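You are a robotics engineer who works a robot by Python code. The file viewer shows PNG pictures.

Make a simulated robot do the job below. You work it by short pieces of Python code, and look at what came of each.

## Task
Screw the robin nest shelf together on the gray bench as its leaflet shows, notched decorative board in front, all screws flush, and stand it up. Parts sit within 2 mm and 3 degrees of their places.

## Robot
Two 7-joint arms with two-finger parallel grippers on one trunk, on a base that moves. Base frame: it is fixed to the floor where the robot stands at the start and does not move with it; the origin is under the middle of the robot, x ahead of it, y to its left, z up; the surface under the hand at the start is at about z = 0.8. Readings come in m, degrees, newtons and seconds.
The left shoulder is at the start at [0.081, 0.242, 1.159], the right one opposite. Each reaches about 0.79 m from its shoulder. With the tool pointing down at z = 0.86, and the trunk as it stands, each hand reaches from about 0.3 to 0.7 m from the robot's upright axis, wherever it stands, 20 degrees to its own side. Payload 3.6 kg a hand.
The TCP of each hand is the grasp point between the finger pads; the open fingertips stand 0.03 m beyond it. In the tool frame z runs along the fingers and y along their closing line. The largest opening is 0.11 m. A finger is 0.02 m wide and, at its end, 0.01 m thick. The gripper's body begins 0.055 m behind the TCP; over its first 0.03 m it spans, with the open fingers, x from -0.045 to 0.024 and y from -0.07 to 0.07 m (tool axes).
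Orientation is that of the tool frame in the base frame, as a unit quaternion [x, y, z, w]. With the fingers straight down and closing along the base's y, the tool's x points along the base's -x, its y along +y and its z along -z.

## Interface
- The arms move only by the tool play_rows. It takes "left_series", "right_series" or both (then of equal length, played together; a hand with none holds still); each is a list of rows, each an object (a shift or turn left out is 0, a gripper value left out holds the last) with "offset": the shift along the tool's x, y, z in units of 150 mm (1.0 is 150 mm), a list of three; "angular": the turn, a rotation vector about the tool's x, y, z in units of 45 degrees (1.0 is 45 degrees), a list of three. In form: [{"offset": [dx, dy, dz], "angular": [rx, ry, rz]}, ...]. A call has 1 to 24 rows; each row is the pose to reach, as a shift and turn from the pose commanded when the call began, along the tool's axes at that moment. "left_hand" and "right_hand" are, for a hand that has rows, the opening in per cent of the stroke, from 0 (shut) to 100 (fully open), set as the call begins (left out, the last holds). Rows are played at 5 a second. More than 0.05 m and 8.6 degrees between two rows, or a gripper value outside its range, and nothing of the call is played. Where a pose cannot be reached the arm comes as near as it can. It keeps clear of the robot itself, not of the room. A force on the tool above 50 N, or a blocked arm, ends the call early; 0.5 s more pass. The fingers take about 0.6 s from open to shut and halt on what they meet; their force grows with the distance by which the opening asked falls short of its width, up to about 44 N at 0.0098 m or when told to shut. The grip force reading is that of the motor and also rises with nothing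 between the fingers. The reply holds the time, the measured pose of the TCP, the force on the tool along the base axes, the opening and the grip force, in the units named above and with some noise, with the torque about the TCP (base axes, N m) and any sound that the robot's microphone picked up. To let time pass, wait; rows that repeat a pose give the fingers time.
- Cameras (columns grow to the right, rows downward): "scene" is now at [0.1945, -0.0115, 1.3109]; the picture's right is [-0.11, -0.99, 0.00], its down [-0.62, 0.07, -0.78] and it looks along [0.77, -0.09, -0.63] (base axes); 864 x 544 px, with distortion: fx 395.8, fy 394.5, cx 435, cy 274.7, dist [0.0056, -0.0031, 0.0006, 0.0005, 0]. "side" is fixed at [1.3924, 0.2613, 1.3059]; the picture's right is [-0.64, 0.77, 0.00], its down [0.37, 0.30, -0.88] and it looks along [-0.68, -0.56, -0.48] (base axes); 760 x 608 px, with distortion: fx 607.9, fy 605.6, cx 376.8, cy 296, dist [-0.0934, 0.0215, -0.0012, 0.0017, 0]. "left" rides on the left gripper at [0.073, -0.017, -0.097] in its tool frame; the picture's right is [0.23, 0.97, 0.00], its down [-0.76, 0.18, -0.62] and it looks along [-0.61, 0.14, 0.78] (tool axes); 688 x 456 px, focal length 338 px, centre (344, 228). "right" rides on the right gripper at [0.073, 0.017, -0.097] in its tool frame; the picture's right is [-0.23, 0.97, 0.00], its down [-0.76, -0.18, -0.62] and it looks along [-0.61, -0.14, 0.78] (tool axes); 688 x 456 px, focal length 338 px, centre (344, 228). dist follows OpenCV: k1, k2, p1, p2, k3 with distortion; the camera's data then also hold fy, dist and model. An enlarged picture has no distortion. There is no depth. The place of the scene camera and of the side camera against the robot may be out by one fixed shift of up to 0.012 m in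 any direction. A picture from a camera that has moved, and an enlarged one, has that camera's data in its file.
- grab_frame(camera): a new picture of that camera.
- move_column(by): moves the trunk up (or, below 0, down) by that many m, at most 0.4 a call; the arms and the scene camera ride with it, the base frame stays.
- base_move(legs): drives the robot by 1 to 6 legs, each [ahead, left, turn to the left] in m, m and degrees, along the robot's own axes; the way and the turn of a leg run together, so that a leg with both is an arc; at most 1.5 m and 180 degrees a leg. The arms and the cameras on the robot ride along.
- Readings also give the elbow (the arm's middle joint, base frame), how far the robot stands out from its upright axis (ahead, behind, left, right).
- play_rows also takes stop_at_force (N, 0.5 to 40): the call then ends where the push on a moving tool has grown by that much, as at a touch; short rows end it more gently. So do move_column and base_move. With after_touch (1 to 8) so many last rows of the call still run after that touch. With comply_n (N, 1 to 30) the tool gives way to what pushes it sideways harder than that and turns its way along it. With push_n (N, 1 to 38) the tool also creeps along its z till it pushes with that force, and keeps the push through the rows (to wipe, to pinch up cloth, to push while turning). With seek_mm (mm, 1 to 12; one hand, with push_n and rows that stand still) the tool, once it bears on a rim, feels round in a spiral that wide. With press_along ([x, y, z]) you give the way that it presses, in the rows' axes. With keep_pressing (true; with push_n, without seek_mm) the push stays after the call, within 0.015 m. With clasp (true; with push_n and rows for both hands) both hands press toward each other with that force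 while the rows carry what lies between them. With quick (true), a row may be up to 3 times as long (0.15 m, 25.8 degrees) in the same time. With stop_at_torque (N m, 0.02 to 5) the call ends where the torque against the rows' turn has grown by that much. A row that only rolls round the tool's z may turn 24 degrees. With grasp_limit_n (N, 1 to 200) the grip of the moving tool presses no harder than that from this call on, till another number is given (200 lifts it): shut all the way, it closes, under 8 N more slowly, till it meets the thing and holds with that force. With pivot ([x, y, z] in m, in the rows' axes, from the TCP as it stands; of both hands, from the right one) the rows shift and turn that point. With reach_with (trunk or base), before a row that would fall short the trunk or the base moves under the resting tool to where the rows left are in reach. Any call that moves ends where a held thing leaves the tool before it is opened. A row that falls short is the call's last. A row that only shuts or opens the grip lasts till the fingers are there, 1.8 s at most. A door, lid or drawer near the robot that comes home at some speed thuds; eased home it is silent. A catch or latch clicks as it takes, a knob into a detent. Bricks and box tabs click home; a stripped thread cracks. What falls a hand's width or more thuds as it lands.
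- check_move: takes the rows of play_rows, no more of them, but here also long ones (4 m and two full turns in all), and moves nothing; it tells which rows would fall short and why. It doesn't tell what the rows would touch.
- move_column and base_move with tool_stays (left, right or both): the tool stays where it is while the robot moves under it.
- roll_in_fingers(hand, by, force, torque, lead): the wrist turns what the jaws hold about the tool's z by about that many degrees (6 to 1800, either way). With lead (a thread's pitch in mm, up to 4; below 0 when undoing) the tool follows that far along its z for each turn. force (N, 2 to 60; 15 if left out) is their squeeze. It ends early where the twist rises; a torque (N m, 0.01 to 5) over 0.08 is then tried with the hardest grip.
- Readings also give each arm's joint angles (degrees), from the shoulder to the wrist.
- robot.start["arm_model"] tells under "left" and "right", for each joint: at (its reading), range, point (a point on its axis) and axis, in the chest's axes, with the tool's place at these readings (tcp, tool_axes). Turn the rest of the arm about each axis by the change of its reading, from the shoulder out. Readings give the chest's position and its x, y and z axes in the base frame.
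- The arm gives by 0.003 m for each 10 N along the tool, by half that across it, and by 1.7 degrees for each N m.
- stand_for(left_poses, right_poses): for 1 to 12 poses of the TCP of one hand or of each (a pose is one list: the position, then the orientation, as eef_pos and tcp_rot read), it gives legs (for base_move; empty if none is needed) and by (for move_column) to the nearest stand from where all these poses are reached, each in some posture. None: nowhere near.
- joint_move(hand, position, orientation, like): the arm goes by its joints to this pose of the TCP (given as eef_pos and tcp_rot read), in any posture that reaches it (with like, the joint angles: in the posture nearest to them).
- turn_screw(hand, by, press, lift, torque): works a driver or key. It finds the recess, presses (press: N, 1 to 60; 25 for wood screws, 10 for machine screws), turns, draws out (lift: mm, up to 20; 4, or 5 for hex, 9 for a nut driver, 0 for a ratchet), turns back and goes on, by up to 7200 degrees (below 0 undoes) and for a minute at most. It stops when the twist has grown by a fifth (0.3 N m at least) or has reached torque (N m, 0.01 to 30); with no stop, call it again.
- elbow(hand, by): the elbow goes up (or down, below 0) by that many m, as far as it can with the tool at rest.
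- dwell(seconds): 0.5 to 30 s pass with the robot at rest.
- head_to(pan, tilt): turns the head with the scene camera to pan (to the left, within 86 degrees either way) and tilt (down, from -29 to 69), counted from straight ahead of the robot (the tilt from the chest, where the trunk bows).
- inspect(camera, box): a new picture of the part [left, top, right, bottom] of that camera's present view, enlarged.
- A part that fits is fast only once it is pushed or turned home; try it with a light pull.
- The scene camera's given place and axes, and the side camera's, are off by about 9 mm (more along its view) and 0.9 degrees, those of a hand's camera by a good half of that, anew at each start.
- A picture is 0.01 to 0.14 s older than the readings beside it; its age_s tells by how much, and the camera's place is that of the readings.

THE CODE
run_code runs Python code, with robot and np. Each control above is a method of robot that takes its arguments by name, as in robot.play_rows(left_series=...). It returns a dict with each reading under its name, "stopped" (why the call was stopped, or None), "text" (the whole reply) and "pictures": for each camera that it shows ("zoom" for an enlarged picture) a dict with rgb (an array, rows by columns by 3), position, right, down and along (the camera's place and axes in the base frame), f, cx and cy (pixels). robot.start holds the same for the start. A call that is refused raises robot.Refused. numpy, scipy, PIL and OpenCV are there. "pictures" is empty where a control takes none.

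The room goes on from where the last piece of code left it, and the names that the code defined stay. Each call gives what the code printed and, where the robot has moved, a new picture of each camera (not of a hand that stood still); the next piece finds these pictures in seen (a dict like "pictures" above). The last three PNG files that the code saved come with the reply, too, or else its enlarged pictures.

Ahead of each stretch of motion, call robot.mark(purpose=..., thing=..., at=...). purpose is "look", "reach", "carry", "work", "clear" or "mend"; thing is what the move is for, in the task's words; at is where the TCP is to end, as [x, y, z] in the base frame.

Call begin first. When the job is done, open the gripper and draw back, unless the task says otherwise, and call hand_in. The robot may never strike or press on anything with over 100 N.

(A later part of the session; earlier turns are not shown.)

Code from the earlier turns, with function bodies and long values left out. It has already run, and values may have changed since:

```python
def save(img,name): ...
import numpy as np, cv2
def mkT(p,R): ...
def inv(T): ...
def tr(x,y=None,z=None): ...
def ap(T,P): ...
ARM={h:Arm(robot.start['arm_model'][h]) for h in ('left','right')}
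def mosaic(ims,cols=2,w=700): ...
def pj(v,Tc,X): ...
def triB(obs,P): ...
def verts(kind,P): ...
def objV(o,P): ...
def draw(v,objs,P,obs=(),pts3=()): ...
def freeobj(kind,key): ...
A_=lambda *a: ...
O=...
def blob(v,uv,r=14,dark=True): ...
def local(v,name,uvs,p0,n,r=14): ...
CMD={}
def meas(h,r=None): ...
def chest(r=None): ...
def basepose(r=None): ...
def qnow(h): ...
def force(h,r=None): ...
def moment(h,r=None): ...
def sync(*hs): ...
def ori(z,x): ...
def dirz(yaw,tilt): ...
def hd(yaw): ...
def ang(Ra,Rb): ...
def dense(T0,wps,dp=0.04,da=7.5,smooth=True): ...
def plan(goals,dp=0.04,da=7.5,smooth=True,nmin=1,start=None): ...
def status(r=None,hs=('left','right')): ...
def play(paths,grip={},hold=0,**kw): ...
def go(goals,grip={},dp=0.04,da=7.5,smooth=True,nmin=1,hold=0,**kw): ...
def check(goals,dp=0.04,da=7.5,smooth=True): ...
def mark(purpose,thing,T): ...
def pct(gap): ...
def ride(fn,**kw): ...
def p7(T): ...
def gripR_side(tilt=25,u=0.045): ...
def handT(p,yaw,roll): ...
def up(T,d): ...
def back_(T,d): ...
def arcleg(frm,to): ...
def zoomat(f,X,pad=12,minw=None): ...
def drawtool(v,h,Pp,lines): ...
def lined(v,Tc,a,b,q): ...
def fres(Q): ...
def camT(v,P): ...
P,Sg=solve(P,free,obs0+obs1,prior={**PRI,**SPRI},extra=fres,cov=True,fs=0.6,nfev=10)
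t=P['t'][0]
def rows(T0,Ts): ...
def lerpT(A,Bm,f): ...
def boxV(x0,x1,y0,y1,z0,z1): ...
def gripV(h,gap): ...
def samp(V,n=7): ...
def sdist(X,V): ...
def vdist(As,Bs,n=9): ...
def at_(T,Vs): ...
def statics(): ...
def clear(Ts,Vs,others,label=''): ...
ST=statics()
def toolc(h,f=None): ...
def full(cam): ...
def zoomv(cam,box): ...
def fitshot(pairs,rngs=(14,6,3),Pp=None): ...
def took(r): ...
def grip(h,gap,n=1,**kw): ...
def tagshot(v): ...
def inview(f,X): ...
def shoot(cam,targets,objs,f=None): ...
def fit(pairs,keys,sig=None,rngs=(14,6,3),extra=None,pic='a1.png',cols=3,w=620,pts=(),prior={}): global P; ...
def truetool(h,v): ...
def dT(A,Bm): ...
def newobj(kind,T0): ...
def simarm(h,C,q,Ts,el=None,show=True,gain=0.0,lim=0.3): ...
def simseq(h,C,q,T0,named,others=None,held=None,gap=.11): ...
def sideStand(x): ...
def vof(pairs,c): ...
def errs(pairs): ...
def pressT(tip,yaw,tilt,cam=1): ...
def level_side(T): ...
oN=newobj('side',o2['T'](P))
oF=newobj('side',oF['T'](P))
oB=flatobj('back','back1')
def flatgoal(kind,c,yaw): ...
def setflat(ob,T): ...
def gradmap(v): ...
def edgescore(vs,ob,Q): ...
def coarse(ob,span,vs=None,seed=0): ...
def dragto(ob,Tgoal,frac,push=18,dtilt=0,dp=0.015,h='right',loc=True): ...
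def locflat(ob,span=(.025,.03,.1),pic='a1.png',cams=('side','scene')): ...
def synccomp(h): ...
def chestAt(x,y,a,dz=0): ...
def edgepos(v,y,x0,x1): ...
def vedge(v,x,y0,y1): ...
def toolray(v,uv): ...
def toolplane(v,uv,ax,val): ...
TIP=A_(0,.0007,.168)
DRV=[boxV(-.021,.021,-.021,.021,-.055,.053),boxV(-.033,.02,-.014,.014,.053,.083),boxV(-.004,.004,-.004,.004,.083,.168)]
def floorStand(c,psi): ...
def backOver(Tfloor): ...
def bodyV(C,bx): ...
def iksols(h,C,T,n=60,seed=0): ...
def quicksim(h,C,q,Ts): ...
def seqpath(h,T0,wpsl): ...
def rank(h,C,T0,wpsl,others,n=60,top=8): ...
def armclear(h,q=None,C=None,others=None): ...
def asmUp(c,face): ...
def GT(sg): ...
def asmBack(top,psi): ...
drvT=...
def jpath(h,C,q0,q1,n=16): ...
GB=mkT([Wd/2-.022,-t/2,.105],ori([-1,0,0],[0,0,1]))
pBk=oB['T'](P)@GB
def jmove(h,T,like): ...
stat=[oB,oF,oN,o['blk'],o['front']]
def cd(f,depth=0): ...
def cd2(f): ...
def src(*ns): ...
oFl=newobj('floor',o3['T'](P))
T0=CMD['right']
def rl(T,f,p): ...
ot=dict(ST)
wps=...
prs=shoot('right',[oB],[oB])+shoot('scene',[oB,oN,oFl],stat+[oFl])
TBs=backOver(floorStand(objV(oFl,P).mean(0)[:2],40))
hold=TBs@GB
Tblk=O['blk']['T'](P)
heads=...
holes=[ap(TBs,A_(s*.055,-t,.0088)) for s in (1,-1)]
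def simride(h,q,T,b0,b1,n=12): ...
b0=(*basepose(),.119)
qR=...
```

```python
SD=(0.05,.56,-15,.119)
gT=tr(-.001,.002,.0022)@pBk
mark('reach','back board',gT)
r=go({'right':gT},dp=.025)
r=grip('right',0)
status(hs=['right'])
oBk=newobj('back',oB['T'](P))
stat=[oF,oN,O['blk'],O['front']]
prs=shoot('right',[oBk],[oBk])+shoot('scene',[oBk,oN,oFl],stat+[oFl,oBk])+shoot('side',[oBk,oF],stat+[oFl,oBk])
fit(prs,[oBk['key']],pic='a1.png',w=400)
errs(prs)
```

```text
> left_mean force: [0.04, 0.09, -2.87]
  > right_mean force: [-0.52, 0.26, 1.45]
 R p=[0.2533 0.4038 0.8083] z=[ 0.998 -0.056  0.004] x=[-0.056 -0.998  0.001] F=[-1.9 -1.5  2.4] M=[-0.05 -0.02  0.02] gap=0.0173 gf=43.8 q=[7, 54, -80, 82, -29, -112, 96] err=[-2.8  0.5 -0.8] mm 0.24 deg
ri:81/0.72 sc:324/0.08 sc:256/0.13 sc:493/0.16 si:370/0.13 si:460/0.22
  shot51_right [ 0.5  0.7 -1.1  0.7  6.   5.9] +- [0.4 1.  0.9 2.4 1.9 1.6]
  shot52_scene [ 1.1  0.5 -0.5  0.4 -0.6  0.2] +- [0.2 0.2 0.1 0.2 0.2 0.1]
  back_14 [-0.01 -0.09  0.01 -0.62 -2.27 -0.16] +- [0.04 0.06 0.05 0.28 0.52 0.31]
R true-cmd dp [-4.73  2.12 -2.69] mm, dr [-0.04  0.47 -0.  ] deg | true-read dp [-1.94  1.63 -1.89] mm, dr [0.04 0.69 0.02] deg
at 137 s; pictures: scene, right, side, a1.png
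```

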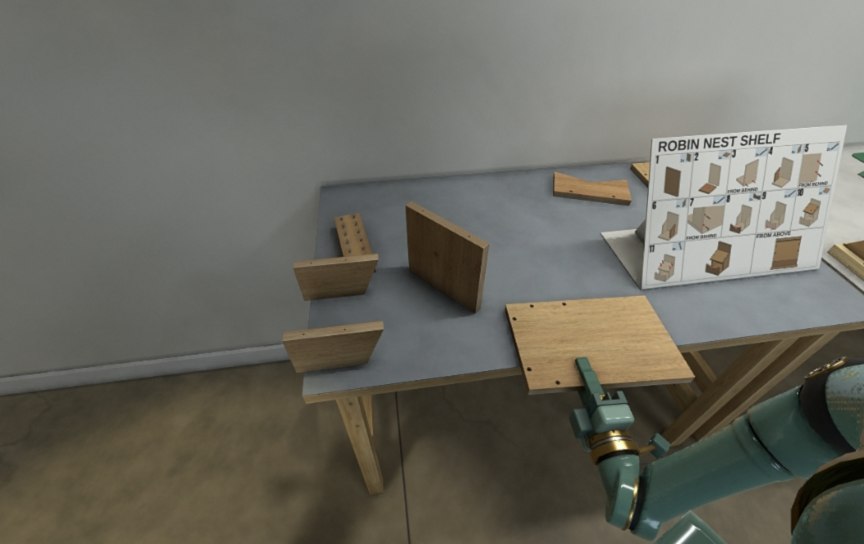

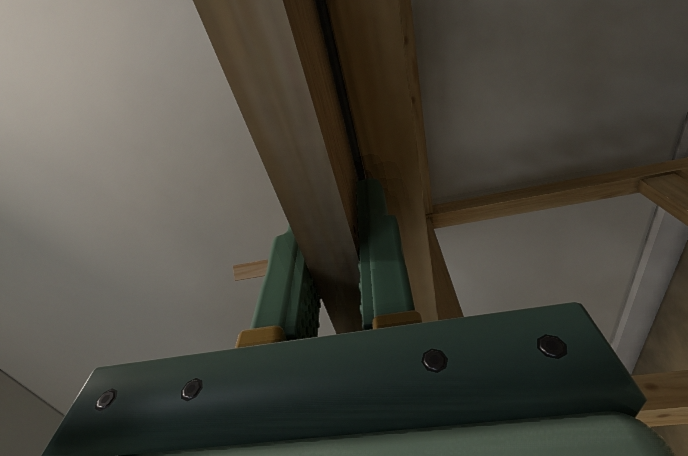

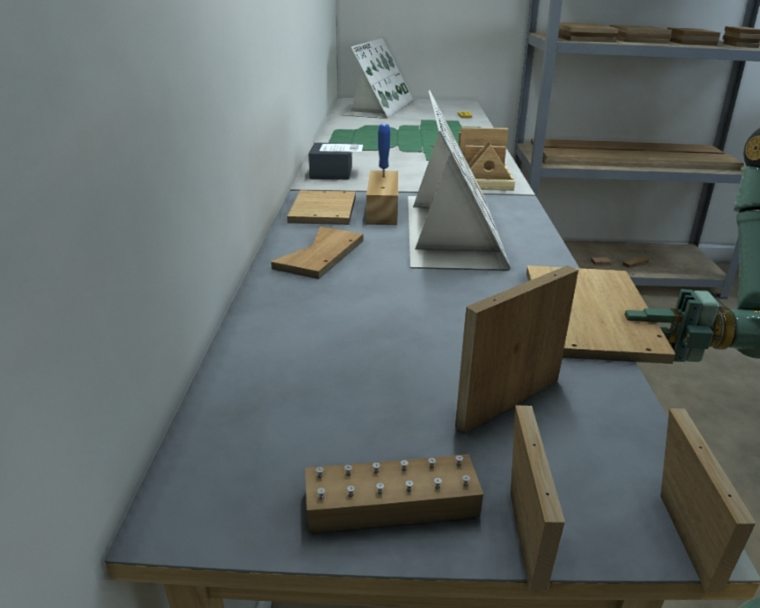

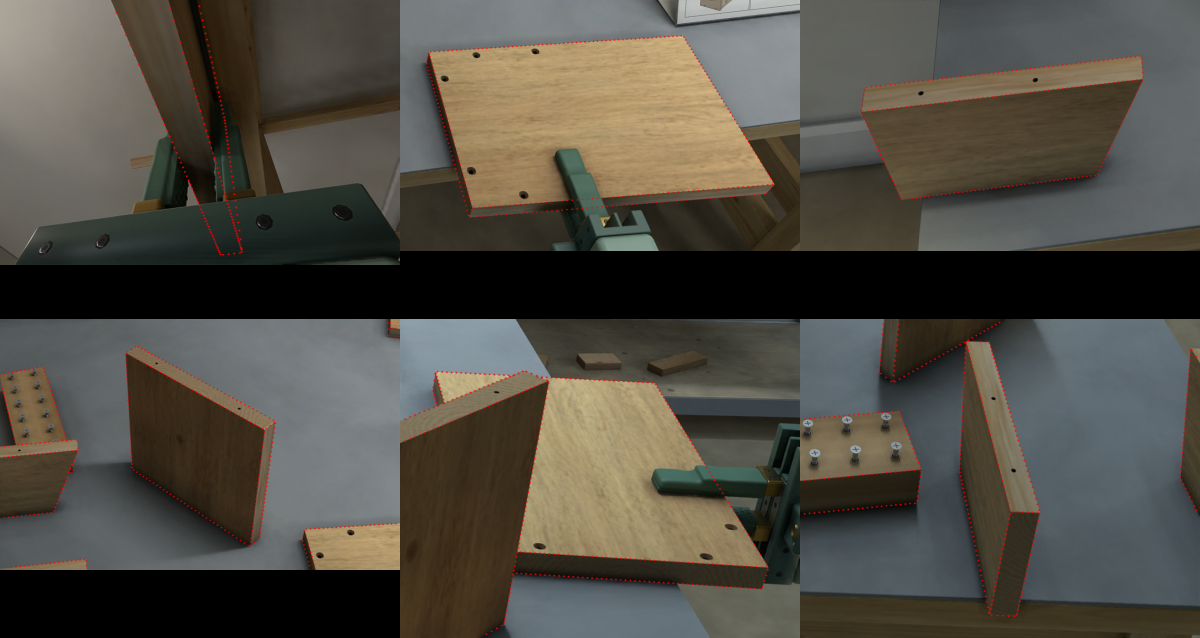

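```python
GBk=inv(oBk['T'](P))@CMD['right']
hold=TBs@GBk
heldB=[ap(inv(GBk),verts('back',P))]
T0=CMD['right']
w=[up(T0,.03),tr(0,.01,.13)@T0,tr(.04,.04,.205)@T0,up(hold,.03)]
pp=plan({'right':w},dp=.035,da=6)['right']
ot=dict(ST);ot['floor']=[objV(oFl,P)];ot['near']=[objV(oN,P)];ot['far']=[objV(oF,P)]
clear(pp[2:],heldB,ot,'board');clear(pp[2:],gripV('right',.02),ot,'hand')
mark('carry','back board',w[-1])
r=play({'right':pp})
status(hs=['right'])
def seeheld(kind,G,h='right',cams=('scene','side'),extra=(),w=420,pic='a1.png',rngs=(14,6,3)):
    ob=newobj(kind,CMD[h]@inv(G)); prs=[]
    for c in cams:
        tg=[ob]+list(extra)+([oN] if c=='scene' else [oF] if c=='side' else [])
        prs+=shoot(c,tg,stat+list(extra)+[ob])
    fit(prs,[ob['key']]+[e['key'] for e in extra],pic=pic,w=w,rngs=rngs)
    print('vs cmd',dT(ob['T'](P),CMD[h]@inv(G)))
    return ob,prs
ob,prs=seeheld('back',GBk,extra=[oFl])
```

```text
clear board 12 {'bench': '103@0', 'wall': '189@11', 'leaflet': '76@0', 'blk': '176@11', 'dblk': '347@0', 'floor': '27@2', 'near': '153@8', 'far': '115@10'}
clear hand 12 {'bench': '93@0', 'wall': '402@11', 'leaflet': '140@11', 'blk': '278@11', 'dblk': '415@11', 'floor': '49@9', 'near': '221@7', 'far': '193@11'}
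 R p=[0.5065 0.4927 1.0143] z=[ 0.768  0.641 -0.008] x=[ 0.641 -0.768 -0.008] F=[ 0.7  0.2 -3. ] M=[-0.06  0.3   0.01] gap=0.0173 gf=44.0 q=[45, 70, -75, 75, -105, -41, 116] err=[0.5 1.1 1. ] mm 0.57 deg
sc:482/0.11 sc:560/0.14 sc:256/0.11 si:511/0.15 si:506/0.22 si:465/0.23
  shot53_scene [ 1.   0.2 -0.3 -0.1 -0.5  0.2] +- [0.2 0.1 0.1 0.2 0.2 0.2]
  back_15 [  4.06   0.53  -0.44   0.66  12.25 -13.63] +- [0.04 0.07 0.04 0.25 0.3  0.26]
  floor_13 [ 0.1  -0.22 -0.1   2.78  1.45  0.18] +- [0.03 0.05 0.04 0.51 0.38 0.33]
vs cmd dp [5.46 1.78 0.74] mm, dr [ 0.04  0.7  -0.78] deg
at 140 s; pictures: scene, right, side, a1.png
```

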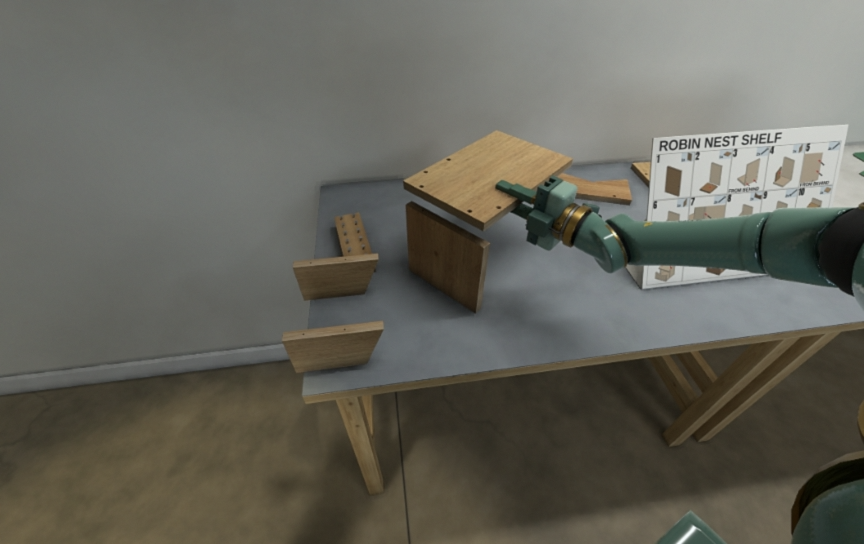

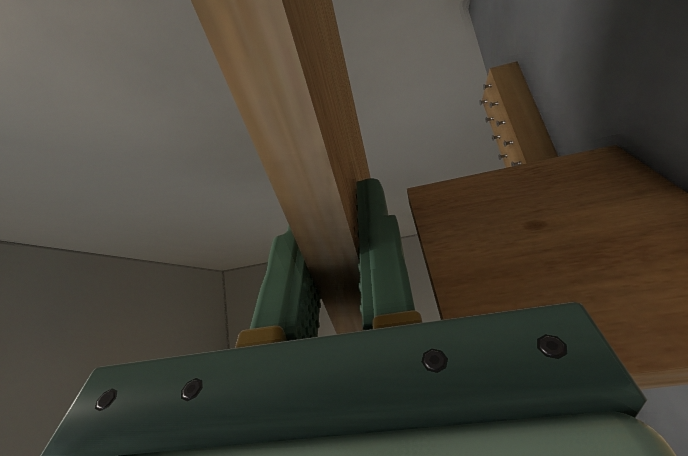

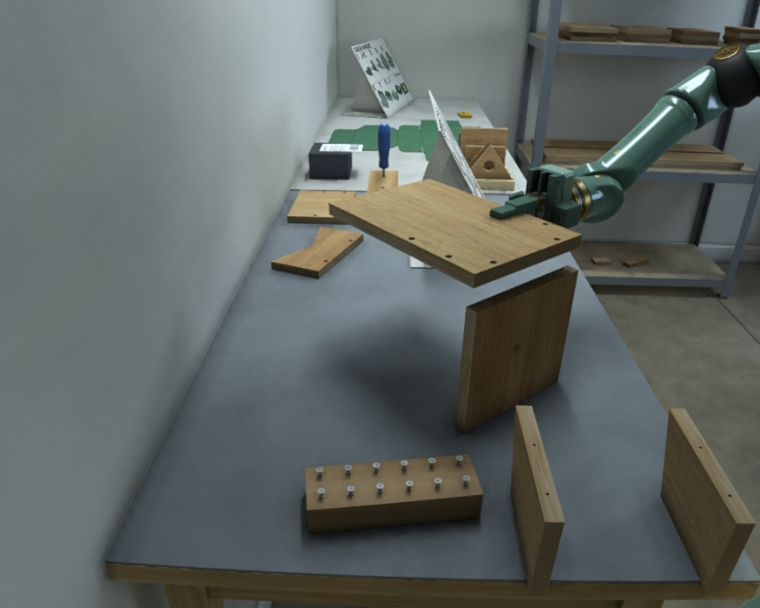

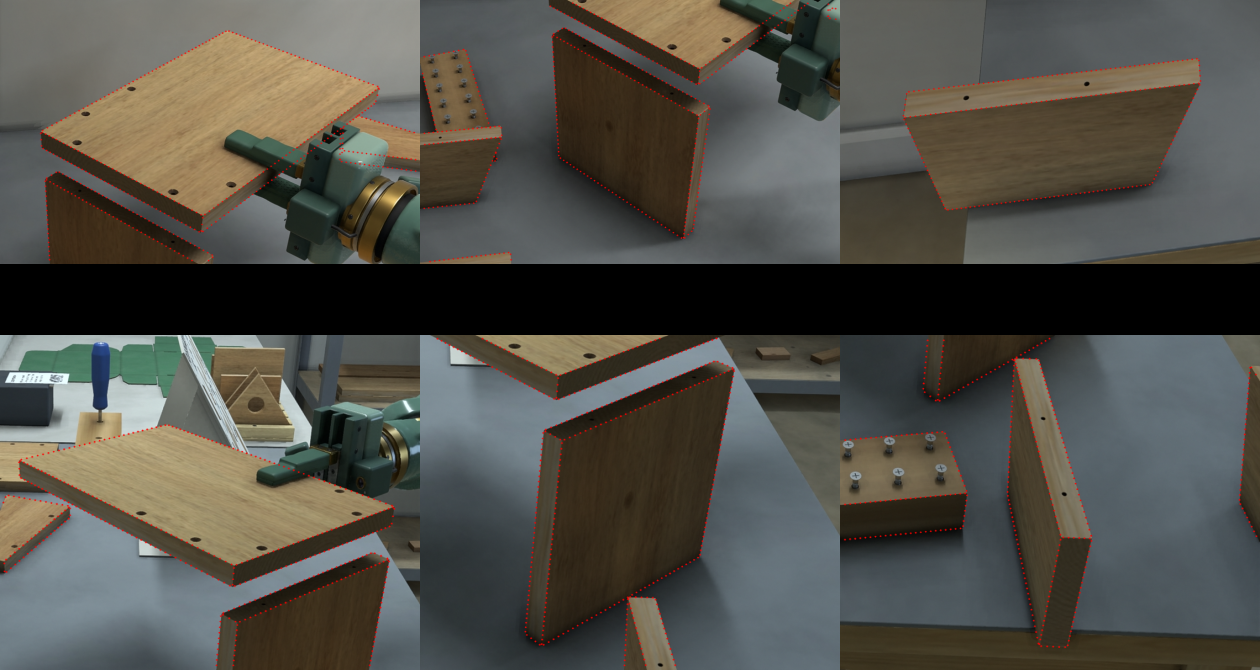

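```python
mid=(-0.10,0.60,8.)
legs=[arcleg(basepose(),mid),arcleg(mid,SD[:3])]
print(legs)
Cn=chestAt(*SD)
mark('reach','screw',Cn@inv(chest())@CMD['left'])
r=ride(robot.base_move,legs=legs,tool_stays='right')
r=ride(robot.head_to,pan=25,tilt=44)
print(basepose());status()
```

```text
[[0.07486937446788057, -0.12522285640706868, -16.599999999999998], [0.1531886423062765, -0.030975671676747512, -23.0]]
[  0.0518   0.5576 -14.5   ]
 L p=[0.5232 0.7153 1.2717] z=[ 0.001 -0.001 -1.   ] x=[0.86  0.511 0.   ] F=[ 0.7  0.3 -3. ] M=[ 0.02 -0.01 -0.05] gap=0.0417 gf=43.5 q=[126, 53, -97, 105, 160, -129, -35] err=[-2.7 -2.8  0.2] mm 0.06 deg
 R p=[0.5063 0.4934 1.0132] z=[ 0.764  0.645 -0.016] x=[ 0.645 -0.764 -0.009] F=[-0.1  0.1 -4.1] M=[-0.05  0.31 -0.01] gap=0.0173 gf=44.2 q=[48, 30, -84, 103, -56, -24, 27] err=[0.5 1.1 1. ] mm 0.57 deg
at 149 s; pictures: scene, left, side
```

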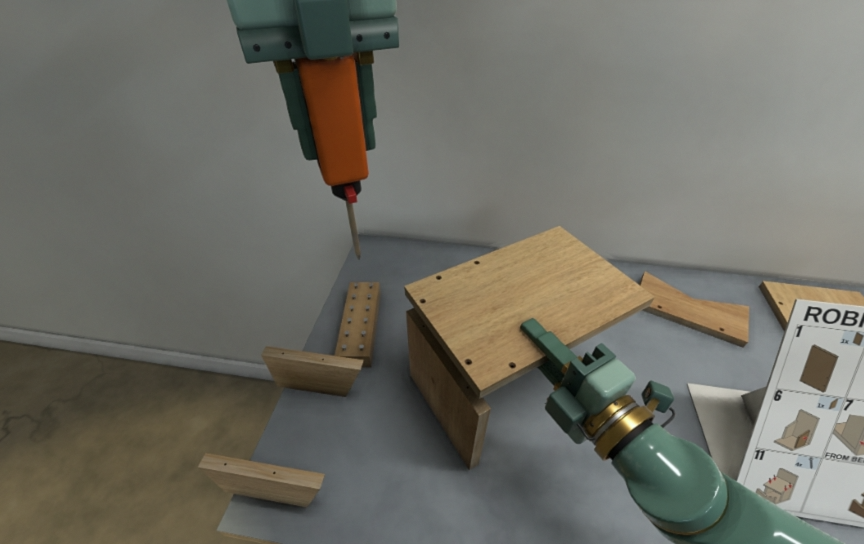

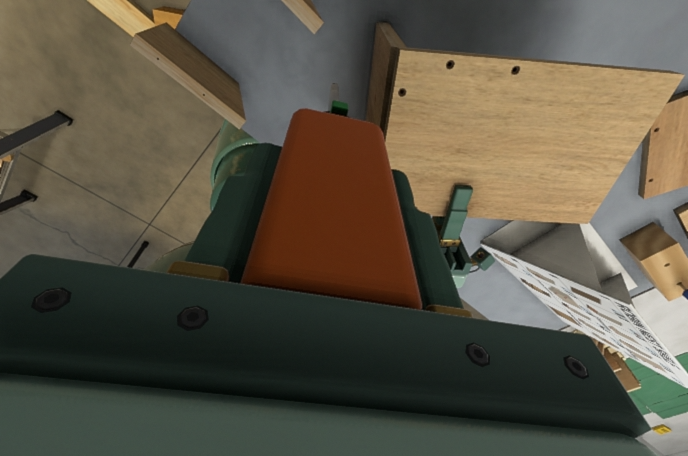

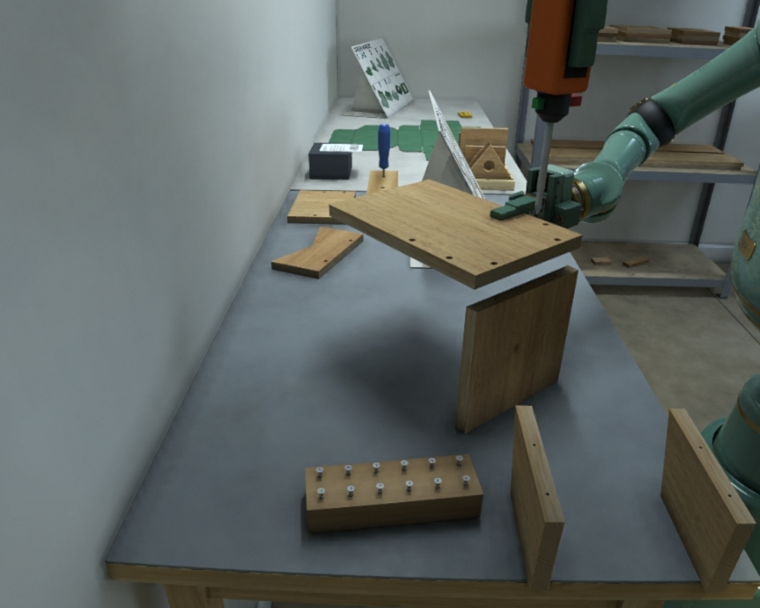

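```python
fS,fD=full('scene'),full('side')
ob=newobj('back',CMD['right']@inv(GBk))
prs=shoot('scene',[ob,oFl,oF,oN,O['blk']],stat+[ob,oFl],fS)+shoot('side',[ob,oFl,oF,O['blk']],stat+[ob,oFl],fD)
fit(prs,[ob['key']],pic=None)
tip=ap(meas('left'),TIP)
vs=[zoomat(f,np.array([tip+[0,0,-.01],tip+[0,0,.06]])) for f in (fS,fD)]
hv=[zoomat(f,np.array(list(heads.values()))) for f in (fS,fD)]
ims=[draw(v,[],P,pts3=np.array([tip,tip+[0,0,.05]])) for v in vs]+[draw(v,[],P,pts3=np.array(list(heads.values()))) for v in hv]
save(mosaic(ims,2,760),'a1.png')
```

```text
sc:549/0.11 sc:575/0.11 sc:383/0.27 sc:238/0.38 sc:590/0.18 si:518/0.17 si:510/0.22 si:464/0.25 si:284/0.11
  shot54_scene [ 1.   0.4 -0.6  0.4 -1.1  0.5] +- [0.1 0.1 0.  0.1 0.1 0.1]
  back_16 [  4.04  -0.09   0.29   2.23   9.81 -16.28] +- [0.04 0.04 0.03 0.25 0.34 0.23]
at 149 s; pictures: a1.png
```

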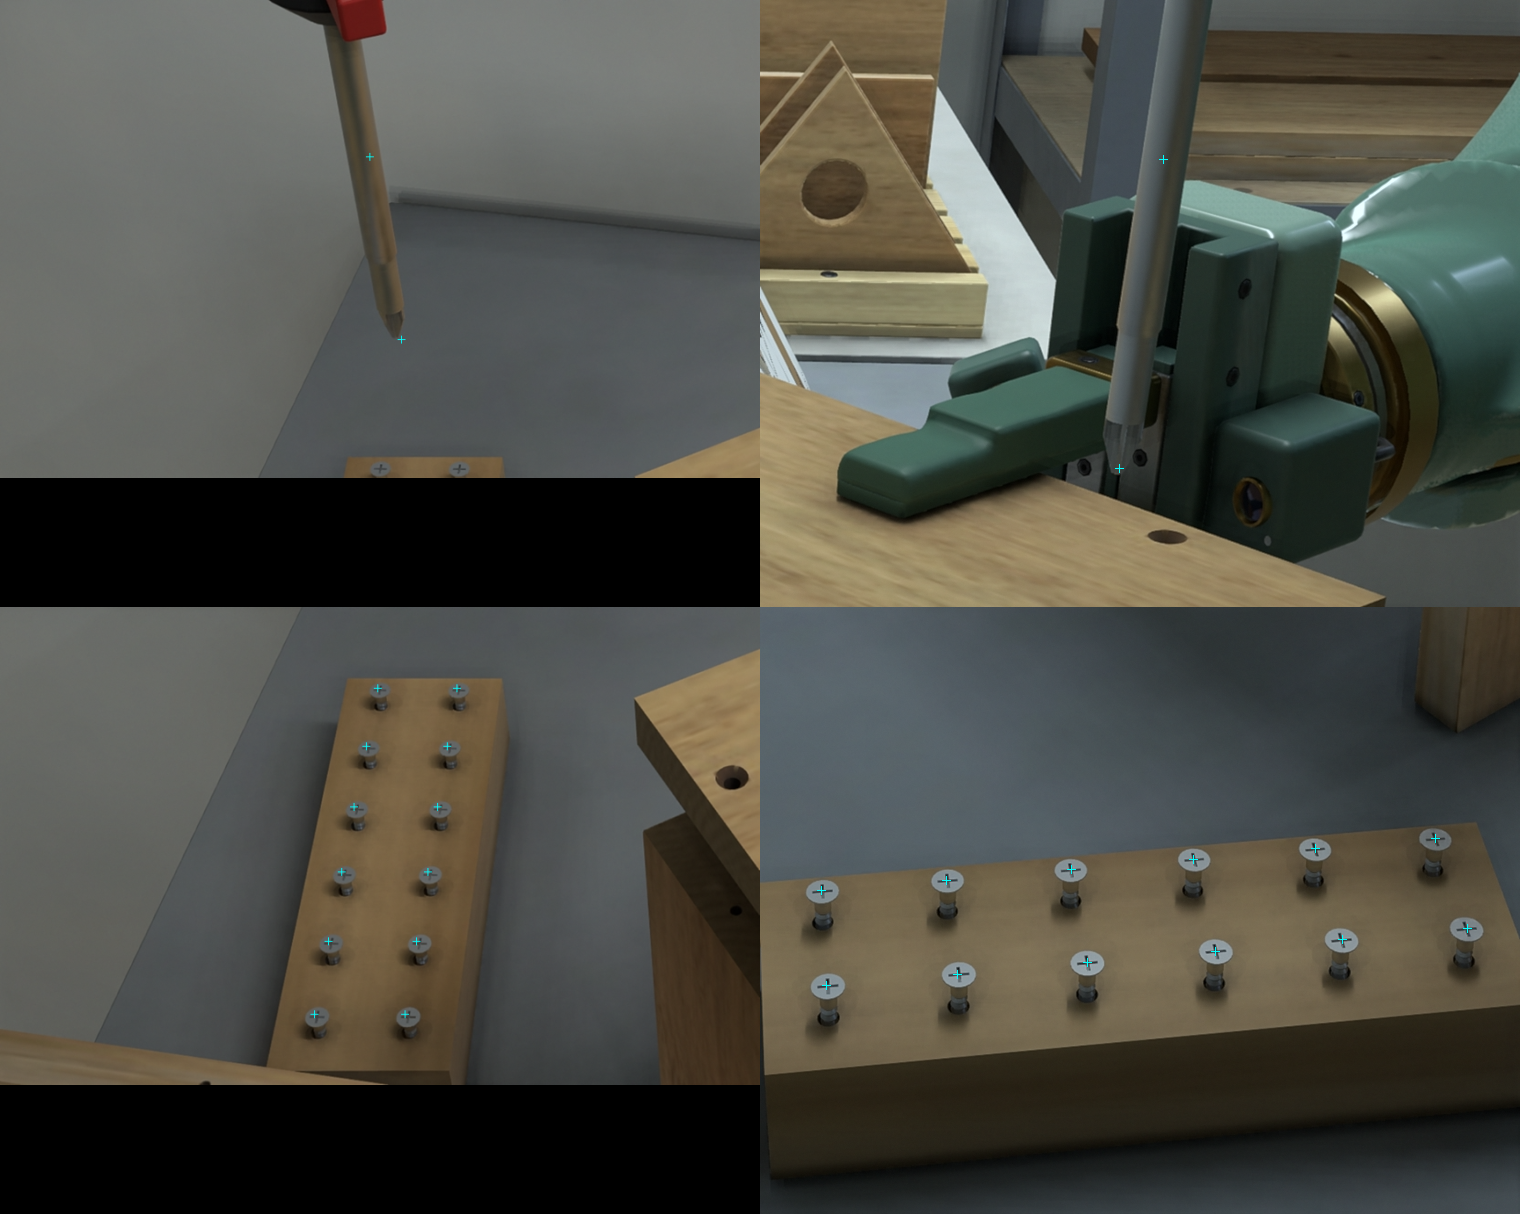

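```python
from scipy.ndimage import map_coordinates, gaussian_filter1d
def cylprof(v,a,b,half=.009,n=181,m=40):
    Tc=camT(v,P); c=Tc[:3,3]; ax=(b-a)/np.linalg.norm(b-a)
    nr=np.cross(ax,(a+b)/2-c); nr/=np.linalg.norm(nr)
    s=np.linspace(-half,half,n)
    X=(a+np.linspace(0,1,m)[:,None,None]*(b-a))+s[None,:,None]*nr
    uv=pj(v,Tc,X.reshape(-1,3))
    im=np.stack([map_coordinates(v['rgb'][...,k].astype(float),[uv[:,1],uv[:,0]],order=1,mode='nearest') for k in range(3)],-1).reshape(m,n,3)
    return s,im,nr
def cyloff(v,a,b,rad,rng=.005):
    s,im,nr=cylprof(v,a,b,half=rad+rng+.001,n=int((rad+rng+.001)*2/.00005)+1)
    g=np.linalg.norm(gaussian_filter1d(im,2.0,axis=1,order=1),axis=2)
    g=np.sqrt(g).mean(0)
    offs=np.arange(-rng,rng,.00002)
    sc=np.interp(offs-rad,s,g)+np.interp(offs+rad,s,g)
    k=sc.argmax()
    return offs[k],nr,sc[k]/np.median(sc)
ims=[]
TL=meas('left')
for v in vs:
    for lo,hi in [(.009,.02),(.025,.05),(.05,.075)]:
        a,b=ap(TL,TIP-[0,0,lo]),ap(TL,TIP-[0,0,hi])
        best=max(((cyloff(v,a,b,r_),r_) for r_ in np.arange(.0025,.0045,.00005)),key=lambda x:x[0][2])
        print(v['cam'],lo,hi,'off %.2f q %.2f rad %.2f'%(best[0][0]*1e3,best[0][2],best[1]*1e3),best[0][1].round(2))
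    s,im,nr=cylprof(v,ap(TL,TIP-[0,0,.09]),ap(TL,TIP+[0,0,.01]),m=1000)
    ims.append(im.astype(np.uint8))
# heads
H3={}
for k,p in heads.items():
    obs=[]
    for v in hv:
        uv=pj(v,camT(v,P),p[None])[0]
        x,y=int(uv[0]),int(uv[1]); R_=26
        a=v['rgb'][max(y-R_,0):y+R_,x-R_:x+R_].astype(float)
        m=((a[...,2]-a[...,0])>-4)&(a.mean(2)>np.percentile(a.mean(2),40)*.95)
        m=cv2.morphologyEx(m.astype(np.uint8),cv2.MORPH_CLOSE,np.ones((5,5)))
        m=cv2.morphologyEx(m,cv2.MORPH_OPEN,np.ones((7,7)))
        n_,l=cv2.connectedComponents(m); kk=l[y-max(y-R_,0),R_]
        yy,xx=np.nonzero(l==kk); obs.append((v,np.array([xx.mean()+x-R_,yy.mean()+max(y-R_,0)])))
    res=triB(obs,P); H3[k]=res[0] if isinstance(res,tuple) else res
    print(k,((H3[k]-p)*1e3).round(2),res[1] if isinstance(res,tuple) else '')
save(np.hstack(ims),'a1.png')
```

```text
scene 0.009 0.02 off 1.10 q 2.64 rad 2.95 [-0.4   0.92 -0.  ]
scene 0.025 0.05 off 1.06 q 3.77 rad 3.30 [-0.4   0.92 -0.  ]
scene 0.05 0.075 off 1.04 q 4.33 rad 3.30 [-0.4   0.92 -0.  ]
side 0.009 0.02 off 0.24 q 3.16 rad 3.05 [ 0.97 -0.23  0.  ]
side 0.025 0.05 off 0.06 q 4.47 rad 3.45 [ 0.97 -0.23  0.  ]
side 0.05 0.075 off -0.10 q 3.67 rad 3.40 [ 0.97 -0.23  0.  ]
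(0, 0) [-0.11 -0.95 -1.23] [0.0001 0.0001]
(0, 1) [-0.06 -0.91 -1.28] [0.0001 0.0001]
(1, 0) [-0.05 -0.89 -1.21] [0.0001 0.0001]
(1, 1) [-0.01 -0.86 -1.2 ] [0. 0.]
(2, 0) [ 0.22 -1.7   0.11] [0.0013 0.0013]
(2, 1) [-0.21 -0.87 -1.21] [0.0001 0.0001]
(3, 0) [-0.37 -1.83  0.71] [0.0011 0.0011]
(3, 1) [-0.02 -0.82 -1.17] [0.0001 0.0001]
(4, 0) [-0.49 -1.79  0.74] [0.0012 0.0012]
(4, 1) [-0.2  -0.81 -1.14] [0.0001 0.0001]
(5, 0) [-0.47 -1.67  0.72] [0.0012 0.0012]
(5, 1) [-0.09 -0.89 -1.17] [0. 0.]
at 149 s; pictures: a1.png
```

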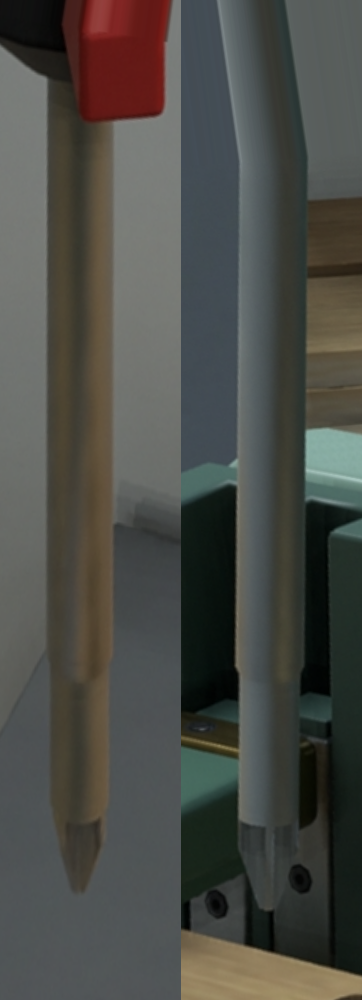

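```python
dH=np.median([H3[k]-heads[k] for k in heads if k[1]==1],0); HD={k:heads[k]+dH for k in heads}
def anch(cams=('scene','side'),objs=None,free=(),pic=None,w=420):
    objs=objs if objs is not None else stat
    fs={c:full(c) for c in cams}; prs=[]
    for c in cams: prs+=shoot(c,[o_ for o_ in objs if o_['kind']!='front' or o_ in free],list(stat)+[o_ for o_ in objs if o_ not in stat],fs[c])
    fit(prs,[o_['key'] for o_ in free],pic=pic,w=w)
    return fs,prs
def bit(fs,seg=(.026,.066),rad=.00338,pic='a2.png',T=None,rng=.005):
    TL=meas('left') if T is None else T
    A=[];bb=[];vs=[]
    for c,f in fs.items():
        v=zoomat(f,np.array([ap(TL,TIP+[0,0,.045]),ap(TL,TIP-[0,0,.07])])); vs.append(v)
        o_,nr,q=cyloff(v,ap(TL,TIP-[0,0,seg[0]]),ap(TL,TIP-[0,0,seg[1]]),rad,rng)
        print('  bit',c,'off %.2f q %.1f'%(o_*1e3,q),nr.round(2)); A.append(nr);bb.append(o_)
    A.append(TL[:3,2]);bb.append(0)
    d=np.linalg.lstsq(np.array(A),np.array(bb),rcond=.05)[0]
    tip=ap(TL,TIP)+d
    print('  tip',tip.round(4),'vs cmd',((tip-ap(CMD['left'],TIP))*1e3).round(2))
    if pic: save(mosaic([draw(v,[],P,pts3=np.array([tip,tip-.05*TL[:3,2]])) for v in vs],len(vs),700),pic)
    return tip,vs
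def tipT(p,yaw,z=(0,0,-1)):
    R=ori(z,hd(yaw)); return mkT(np.array(p)-R@TIP,R)
YL=30
g=tipT(HD[5,0]+[0,0,.007],YL)
w=[tipT([.66,.77,1.0],YL),up(g,.04),g]
pp=plan({'left':w})['left']
ot=dict(ST);ot['back']=[objV(ob,P)];ot['far']=[objV(oF,P)]
clear(pp,gripV('left',.042)+DRV,ot)
mark('reach','screw',g)
play({'left':pp});status()
fs,prs=anch(objs=stat+[oFl])
tip,vs=bit(fs); print('to head',((tip-HD[5,0])*1e3).round(2))
```

```text
clear  9 {'bench': '50@8', 'wall': '118@7', 'leaflet': '512@0', 'blk': '6@8', 'dblk': '776@8', 'back': '79@1', 'far': '169@3'}
 L p=[0.7254 0.7884 1.0179] z=[ 0.001 -0.002 -1.   ] x=[0.864 0.504 0.   ] F=[ 0.7  0.4 -3. ] M=[ 0.    0.   -0.02] gap=0.0417 gf=44.1 q=[85, 38, -84, 49, 116, -102, -93] err=[-3.4 -2.6  1.8] mm 0.28 deg
 R p=[0.5069 0.4932 1.0127] z=[ 0.764  0.645 -0.016] x=[ 0.645 -0.764 -0.009] F=[ 0.4  0.1 -3.4] M=[-0.05  0.3  -0.01] gap=0.0173 gf=44.0 q=[48, 30, -84, 103, -57, -24, 28] err=[1.1 1.  0.5] mm 0.57 deg
sc:385/0.13 sc:236/0.37 sc:458/0.14 sc:389/0.13 si:465/0.21 si:432/0.26 si:289/0.12 si:372/0.33
  shot55_scene [ 1.2  0.3 -0.8  0.2 -1.1  0.7] +- [0.1 0.1 0.1 0.2 0.2 0.2]
  bit scene off 2.54 q 2.7 [-0.38  0.92 -0.  ]
  bit side off 0.30 q 3.8 [0.99 0.15 0.  ]
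  tip [0.7258 0.7902 0.8499] vs cmd [-3.3  -0.13  1.79]
to head [-3.3  -0.13  8.79]
at 152 s; pictures: scene, left, side, a2.png
```

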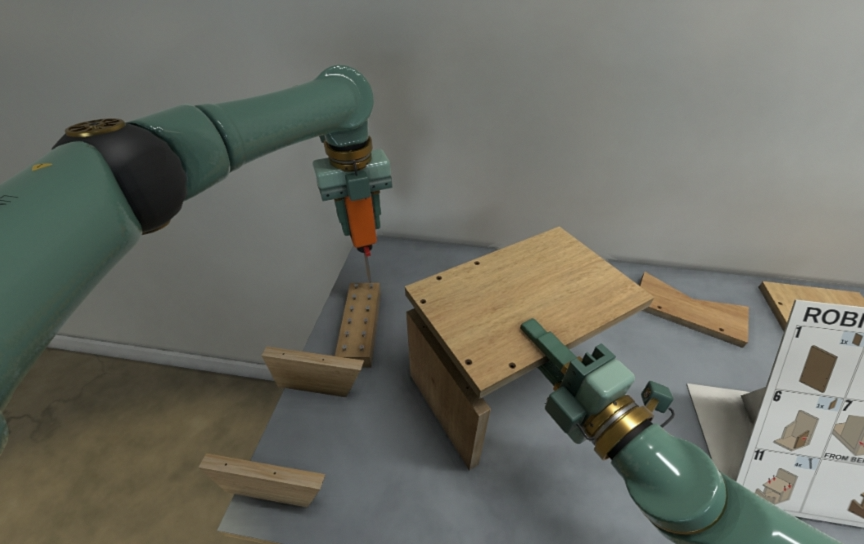

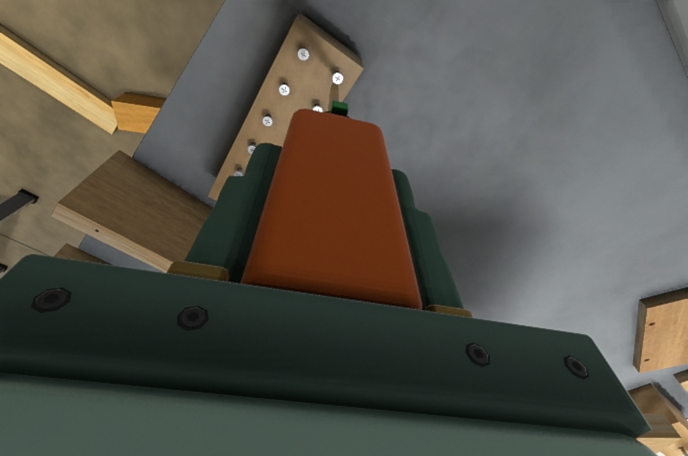

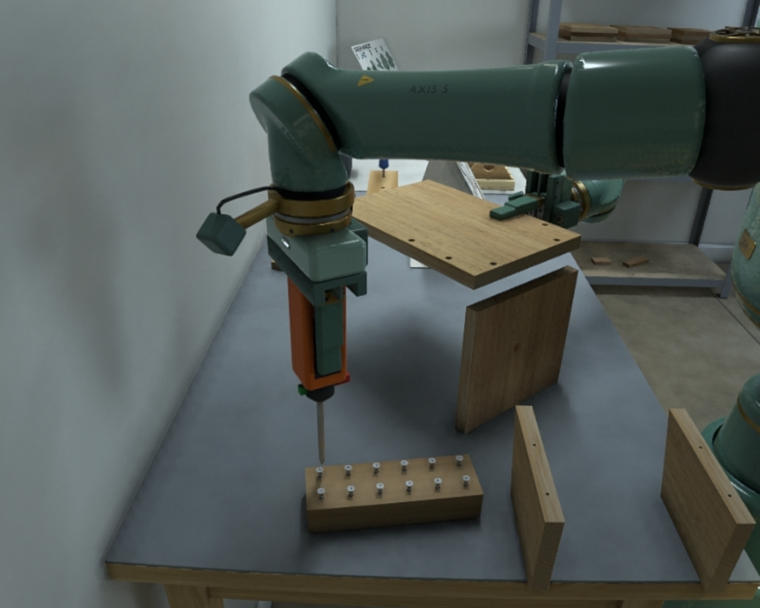

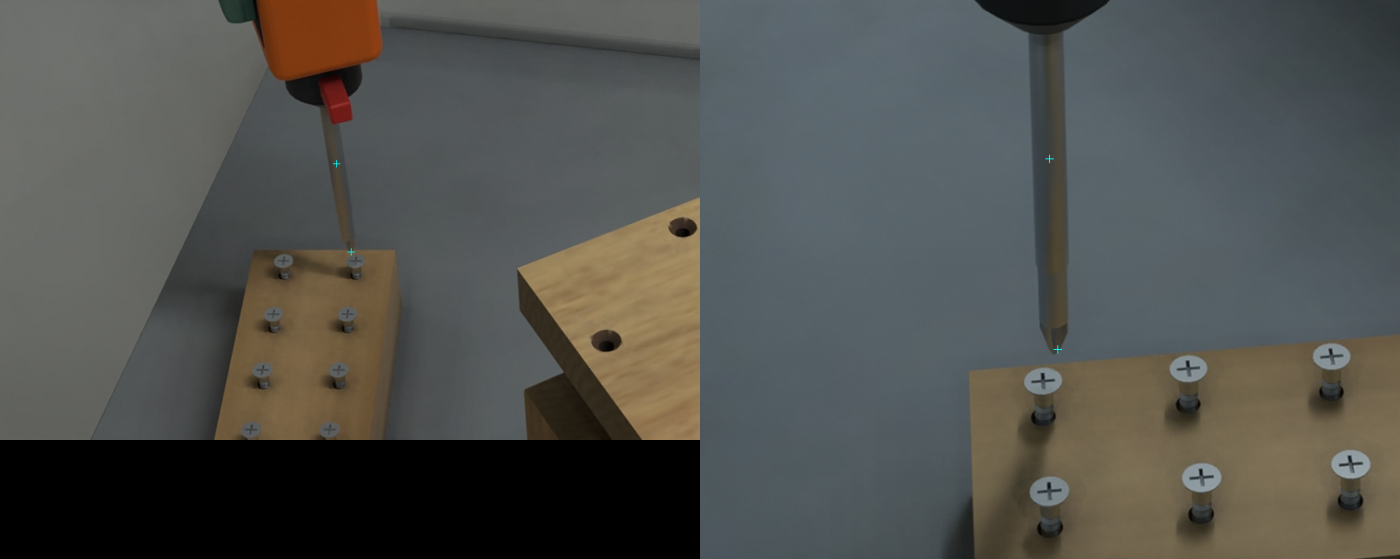

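```python
def bit(fs,pic='a2.png',rng=.005,segs=((.009,.02,.003),(.026,.046,.00338),(.046,.066,.00338)),cams=None,quiet=False):
    TL=meas('left');A=[];bb=[];vs=[];x,y=TL[:3,0],TL[:3,1]
    for c,f in fs.items():
        if cams and c not in cams: continue
        v=zoomat(f,np.array([ap(TL,TIP+[0,0,.045]),ap(TL,TIP-[0,0,.07])])); vs.append(v)
        o0,nr,q=cyloff(v,ap(TL,TIP-[0,0,.026]),ap(TL,TIP-[0,0,.06]),.00338,rng); out=[]
        for lo,hi,rad in segs:
            o_,n2,q=cyloff(v,ap(TL,TIP-[0,0,lo])+o0*nr,ap(TL,TIP-[0,0,hi])+o0*nr,rad,.0012); o_+=o0; s=(lo+hi)/2
            wq=1/.00012
            A.append(np.array([nr@x,nr@y,s*nr@x,s*nr@y])*wq); bb.append(o_*wq); out.append(round(o_*1e3,2))
        if not quiet: print('  bit',c,out,'q %.1f'%q,nr.round(2))
    A+=[[1/.003,0,0,0],[0,1/.003,0,0],[0,0,1/.01,0],[0,0,0,1/.01]];bb+=[0]*4
    d=np.linalg.lstsq(np.array(A),np.array(bb),rcond=None)[0]
    tip=ap(TL,TIP)+d[0]*x+d[1]*y; ax=TL[:3,2]-d[2]*x-d[3]*y
    print('  tip',tip.round(4),'vs cmd',((tip-ap(CMD['left'],TIP))*1e3).round(2),'axis',ax.round(3))
    if pic: save(mosaic([draw(v,[],P,pts3=np.array([tip,tip-.05*ax])) for v in vs],len(vs),700),pic)
    return tip,ax,vs
tip,ax,vs=bit(fs,pic=None)
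d=HD[5,0]+[0,0,.005]-tip; print(d*1e3)
g=tr(d)@CMD['left']
mark('reach','screw',g)
go({'left':g})
print(meas('left')[:3,3])
r=took(robot.turn_screw(hand='left',by=90,press=6,lift=20))
print(r['text'][-900:])
status()
```

```text
bit scene [np.float64(2.64), np.float64(2.6), np.float64(2.52)] q 2.5 [-0.38  0.92 -0.  ]
  bit side [np.float64(0.66), np.float64(0.4), np.float64(0.2)] q 3.6 [0.99 0.15 0.  ]
  tip [0.7263 0.7905 0.8499] vs cmd [-2.89  0.16  1.79] axis [ 0.01   0.004 -1.   ]
[ 2.8881 -0.1602 -3.7947]
[0.7282 0.7874 1.0135]
  > left_mean force: [0.19, -0.05, -3.1]
  > right_mean force: [-0.05, 0.07, -3.72]
  > turned: 0.0
orce: [0.2, -0.2, -3.3]
left_mean force: [0.19, -0.05, -3.1]
left_moment: [0.02, -0.02, 0.01]
left_finger_gap: 0.0417
left_finger_force: 43.6
left_joint angles: [86.4, 37.1, -85.5, 46.3, 118.2, -103.2, -27.8]
left_elbow: [0.9715, 0.1743, 1.2462]
right_eef_pos: [0.7001, -0.1007, 1.0127]
right_tcp_rot: [-0.444, 0.557, -0.544, 0.443]
right_wrist_force: [0.7, -0.2, -3.3]
right_mean force: [-0.05, 0.07, -3.72]
right_moment: [0.2, 0.22, 0.01]
right_finger_gap: 0.0173
right_finger_force: 44.1
right_joint angles: [48.0, 30.0, -83.7, 102.8, -56.9, -23.5, 27.8]
right_elbow: [0.2283, -0.0753, 1.0757]
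trunk travel left (down, up): [-0.394, 0.369]
robot x, y, heading: [0.4734, 0.2992, -66.9]
stands out: [0.661, 0.317, 0.479, 0.435]
chest position: [0.4872, 0.274, 1.281]
chest axes: [[0.3931, -0.9162, -0.0774], [0.919, 0.3943, -0.0003], [0.0308, -0.071, 0.997]]
head pan, tilt: [25.1, 44.1]
turned: 0.0
 L p=[0.7296 0.7878 1.0293] z=[-0.004 -0.005 -1.   ] x=[-0.112  0.994 -0.005] F=[ 0.3  0.  -3.3] M=[0.03 0.   0.01] gap=0.0417 gf=43.6 q=[86, 37, -86, 46, 118, -103, -28] err=[-2.1 -3.  17. ] mm 66.45 deg
 R p=[0.5069 0.4932 1.0127] z=[ 0.765  0.644 -0.015] x=[ 0.644 -0.765 -0.01 ] F=[ 0.6  0.4 -3.3] M=[-0.05  0.29  0.01] gap=0.0173 gf=44.1 q=[48, 30, -84, 103, -57, -24, 28] err=[1.1 1.  0.5] mm 0.62 deg
at 189 s; pictures: scene, left, side, 443_zoom.png, 444_zoom.png
```

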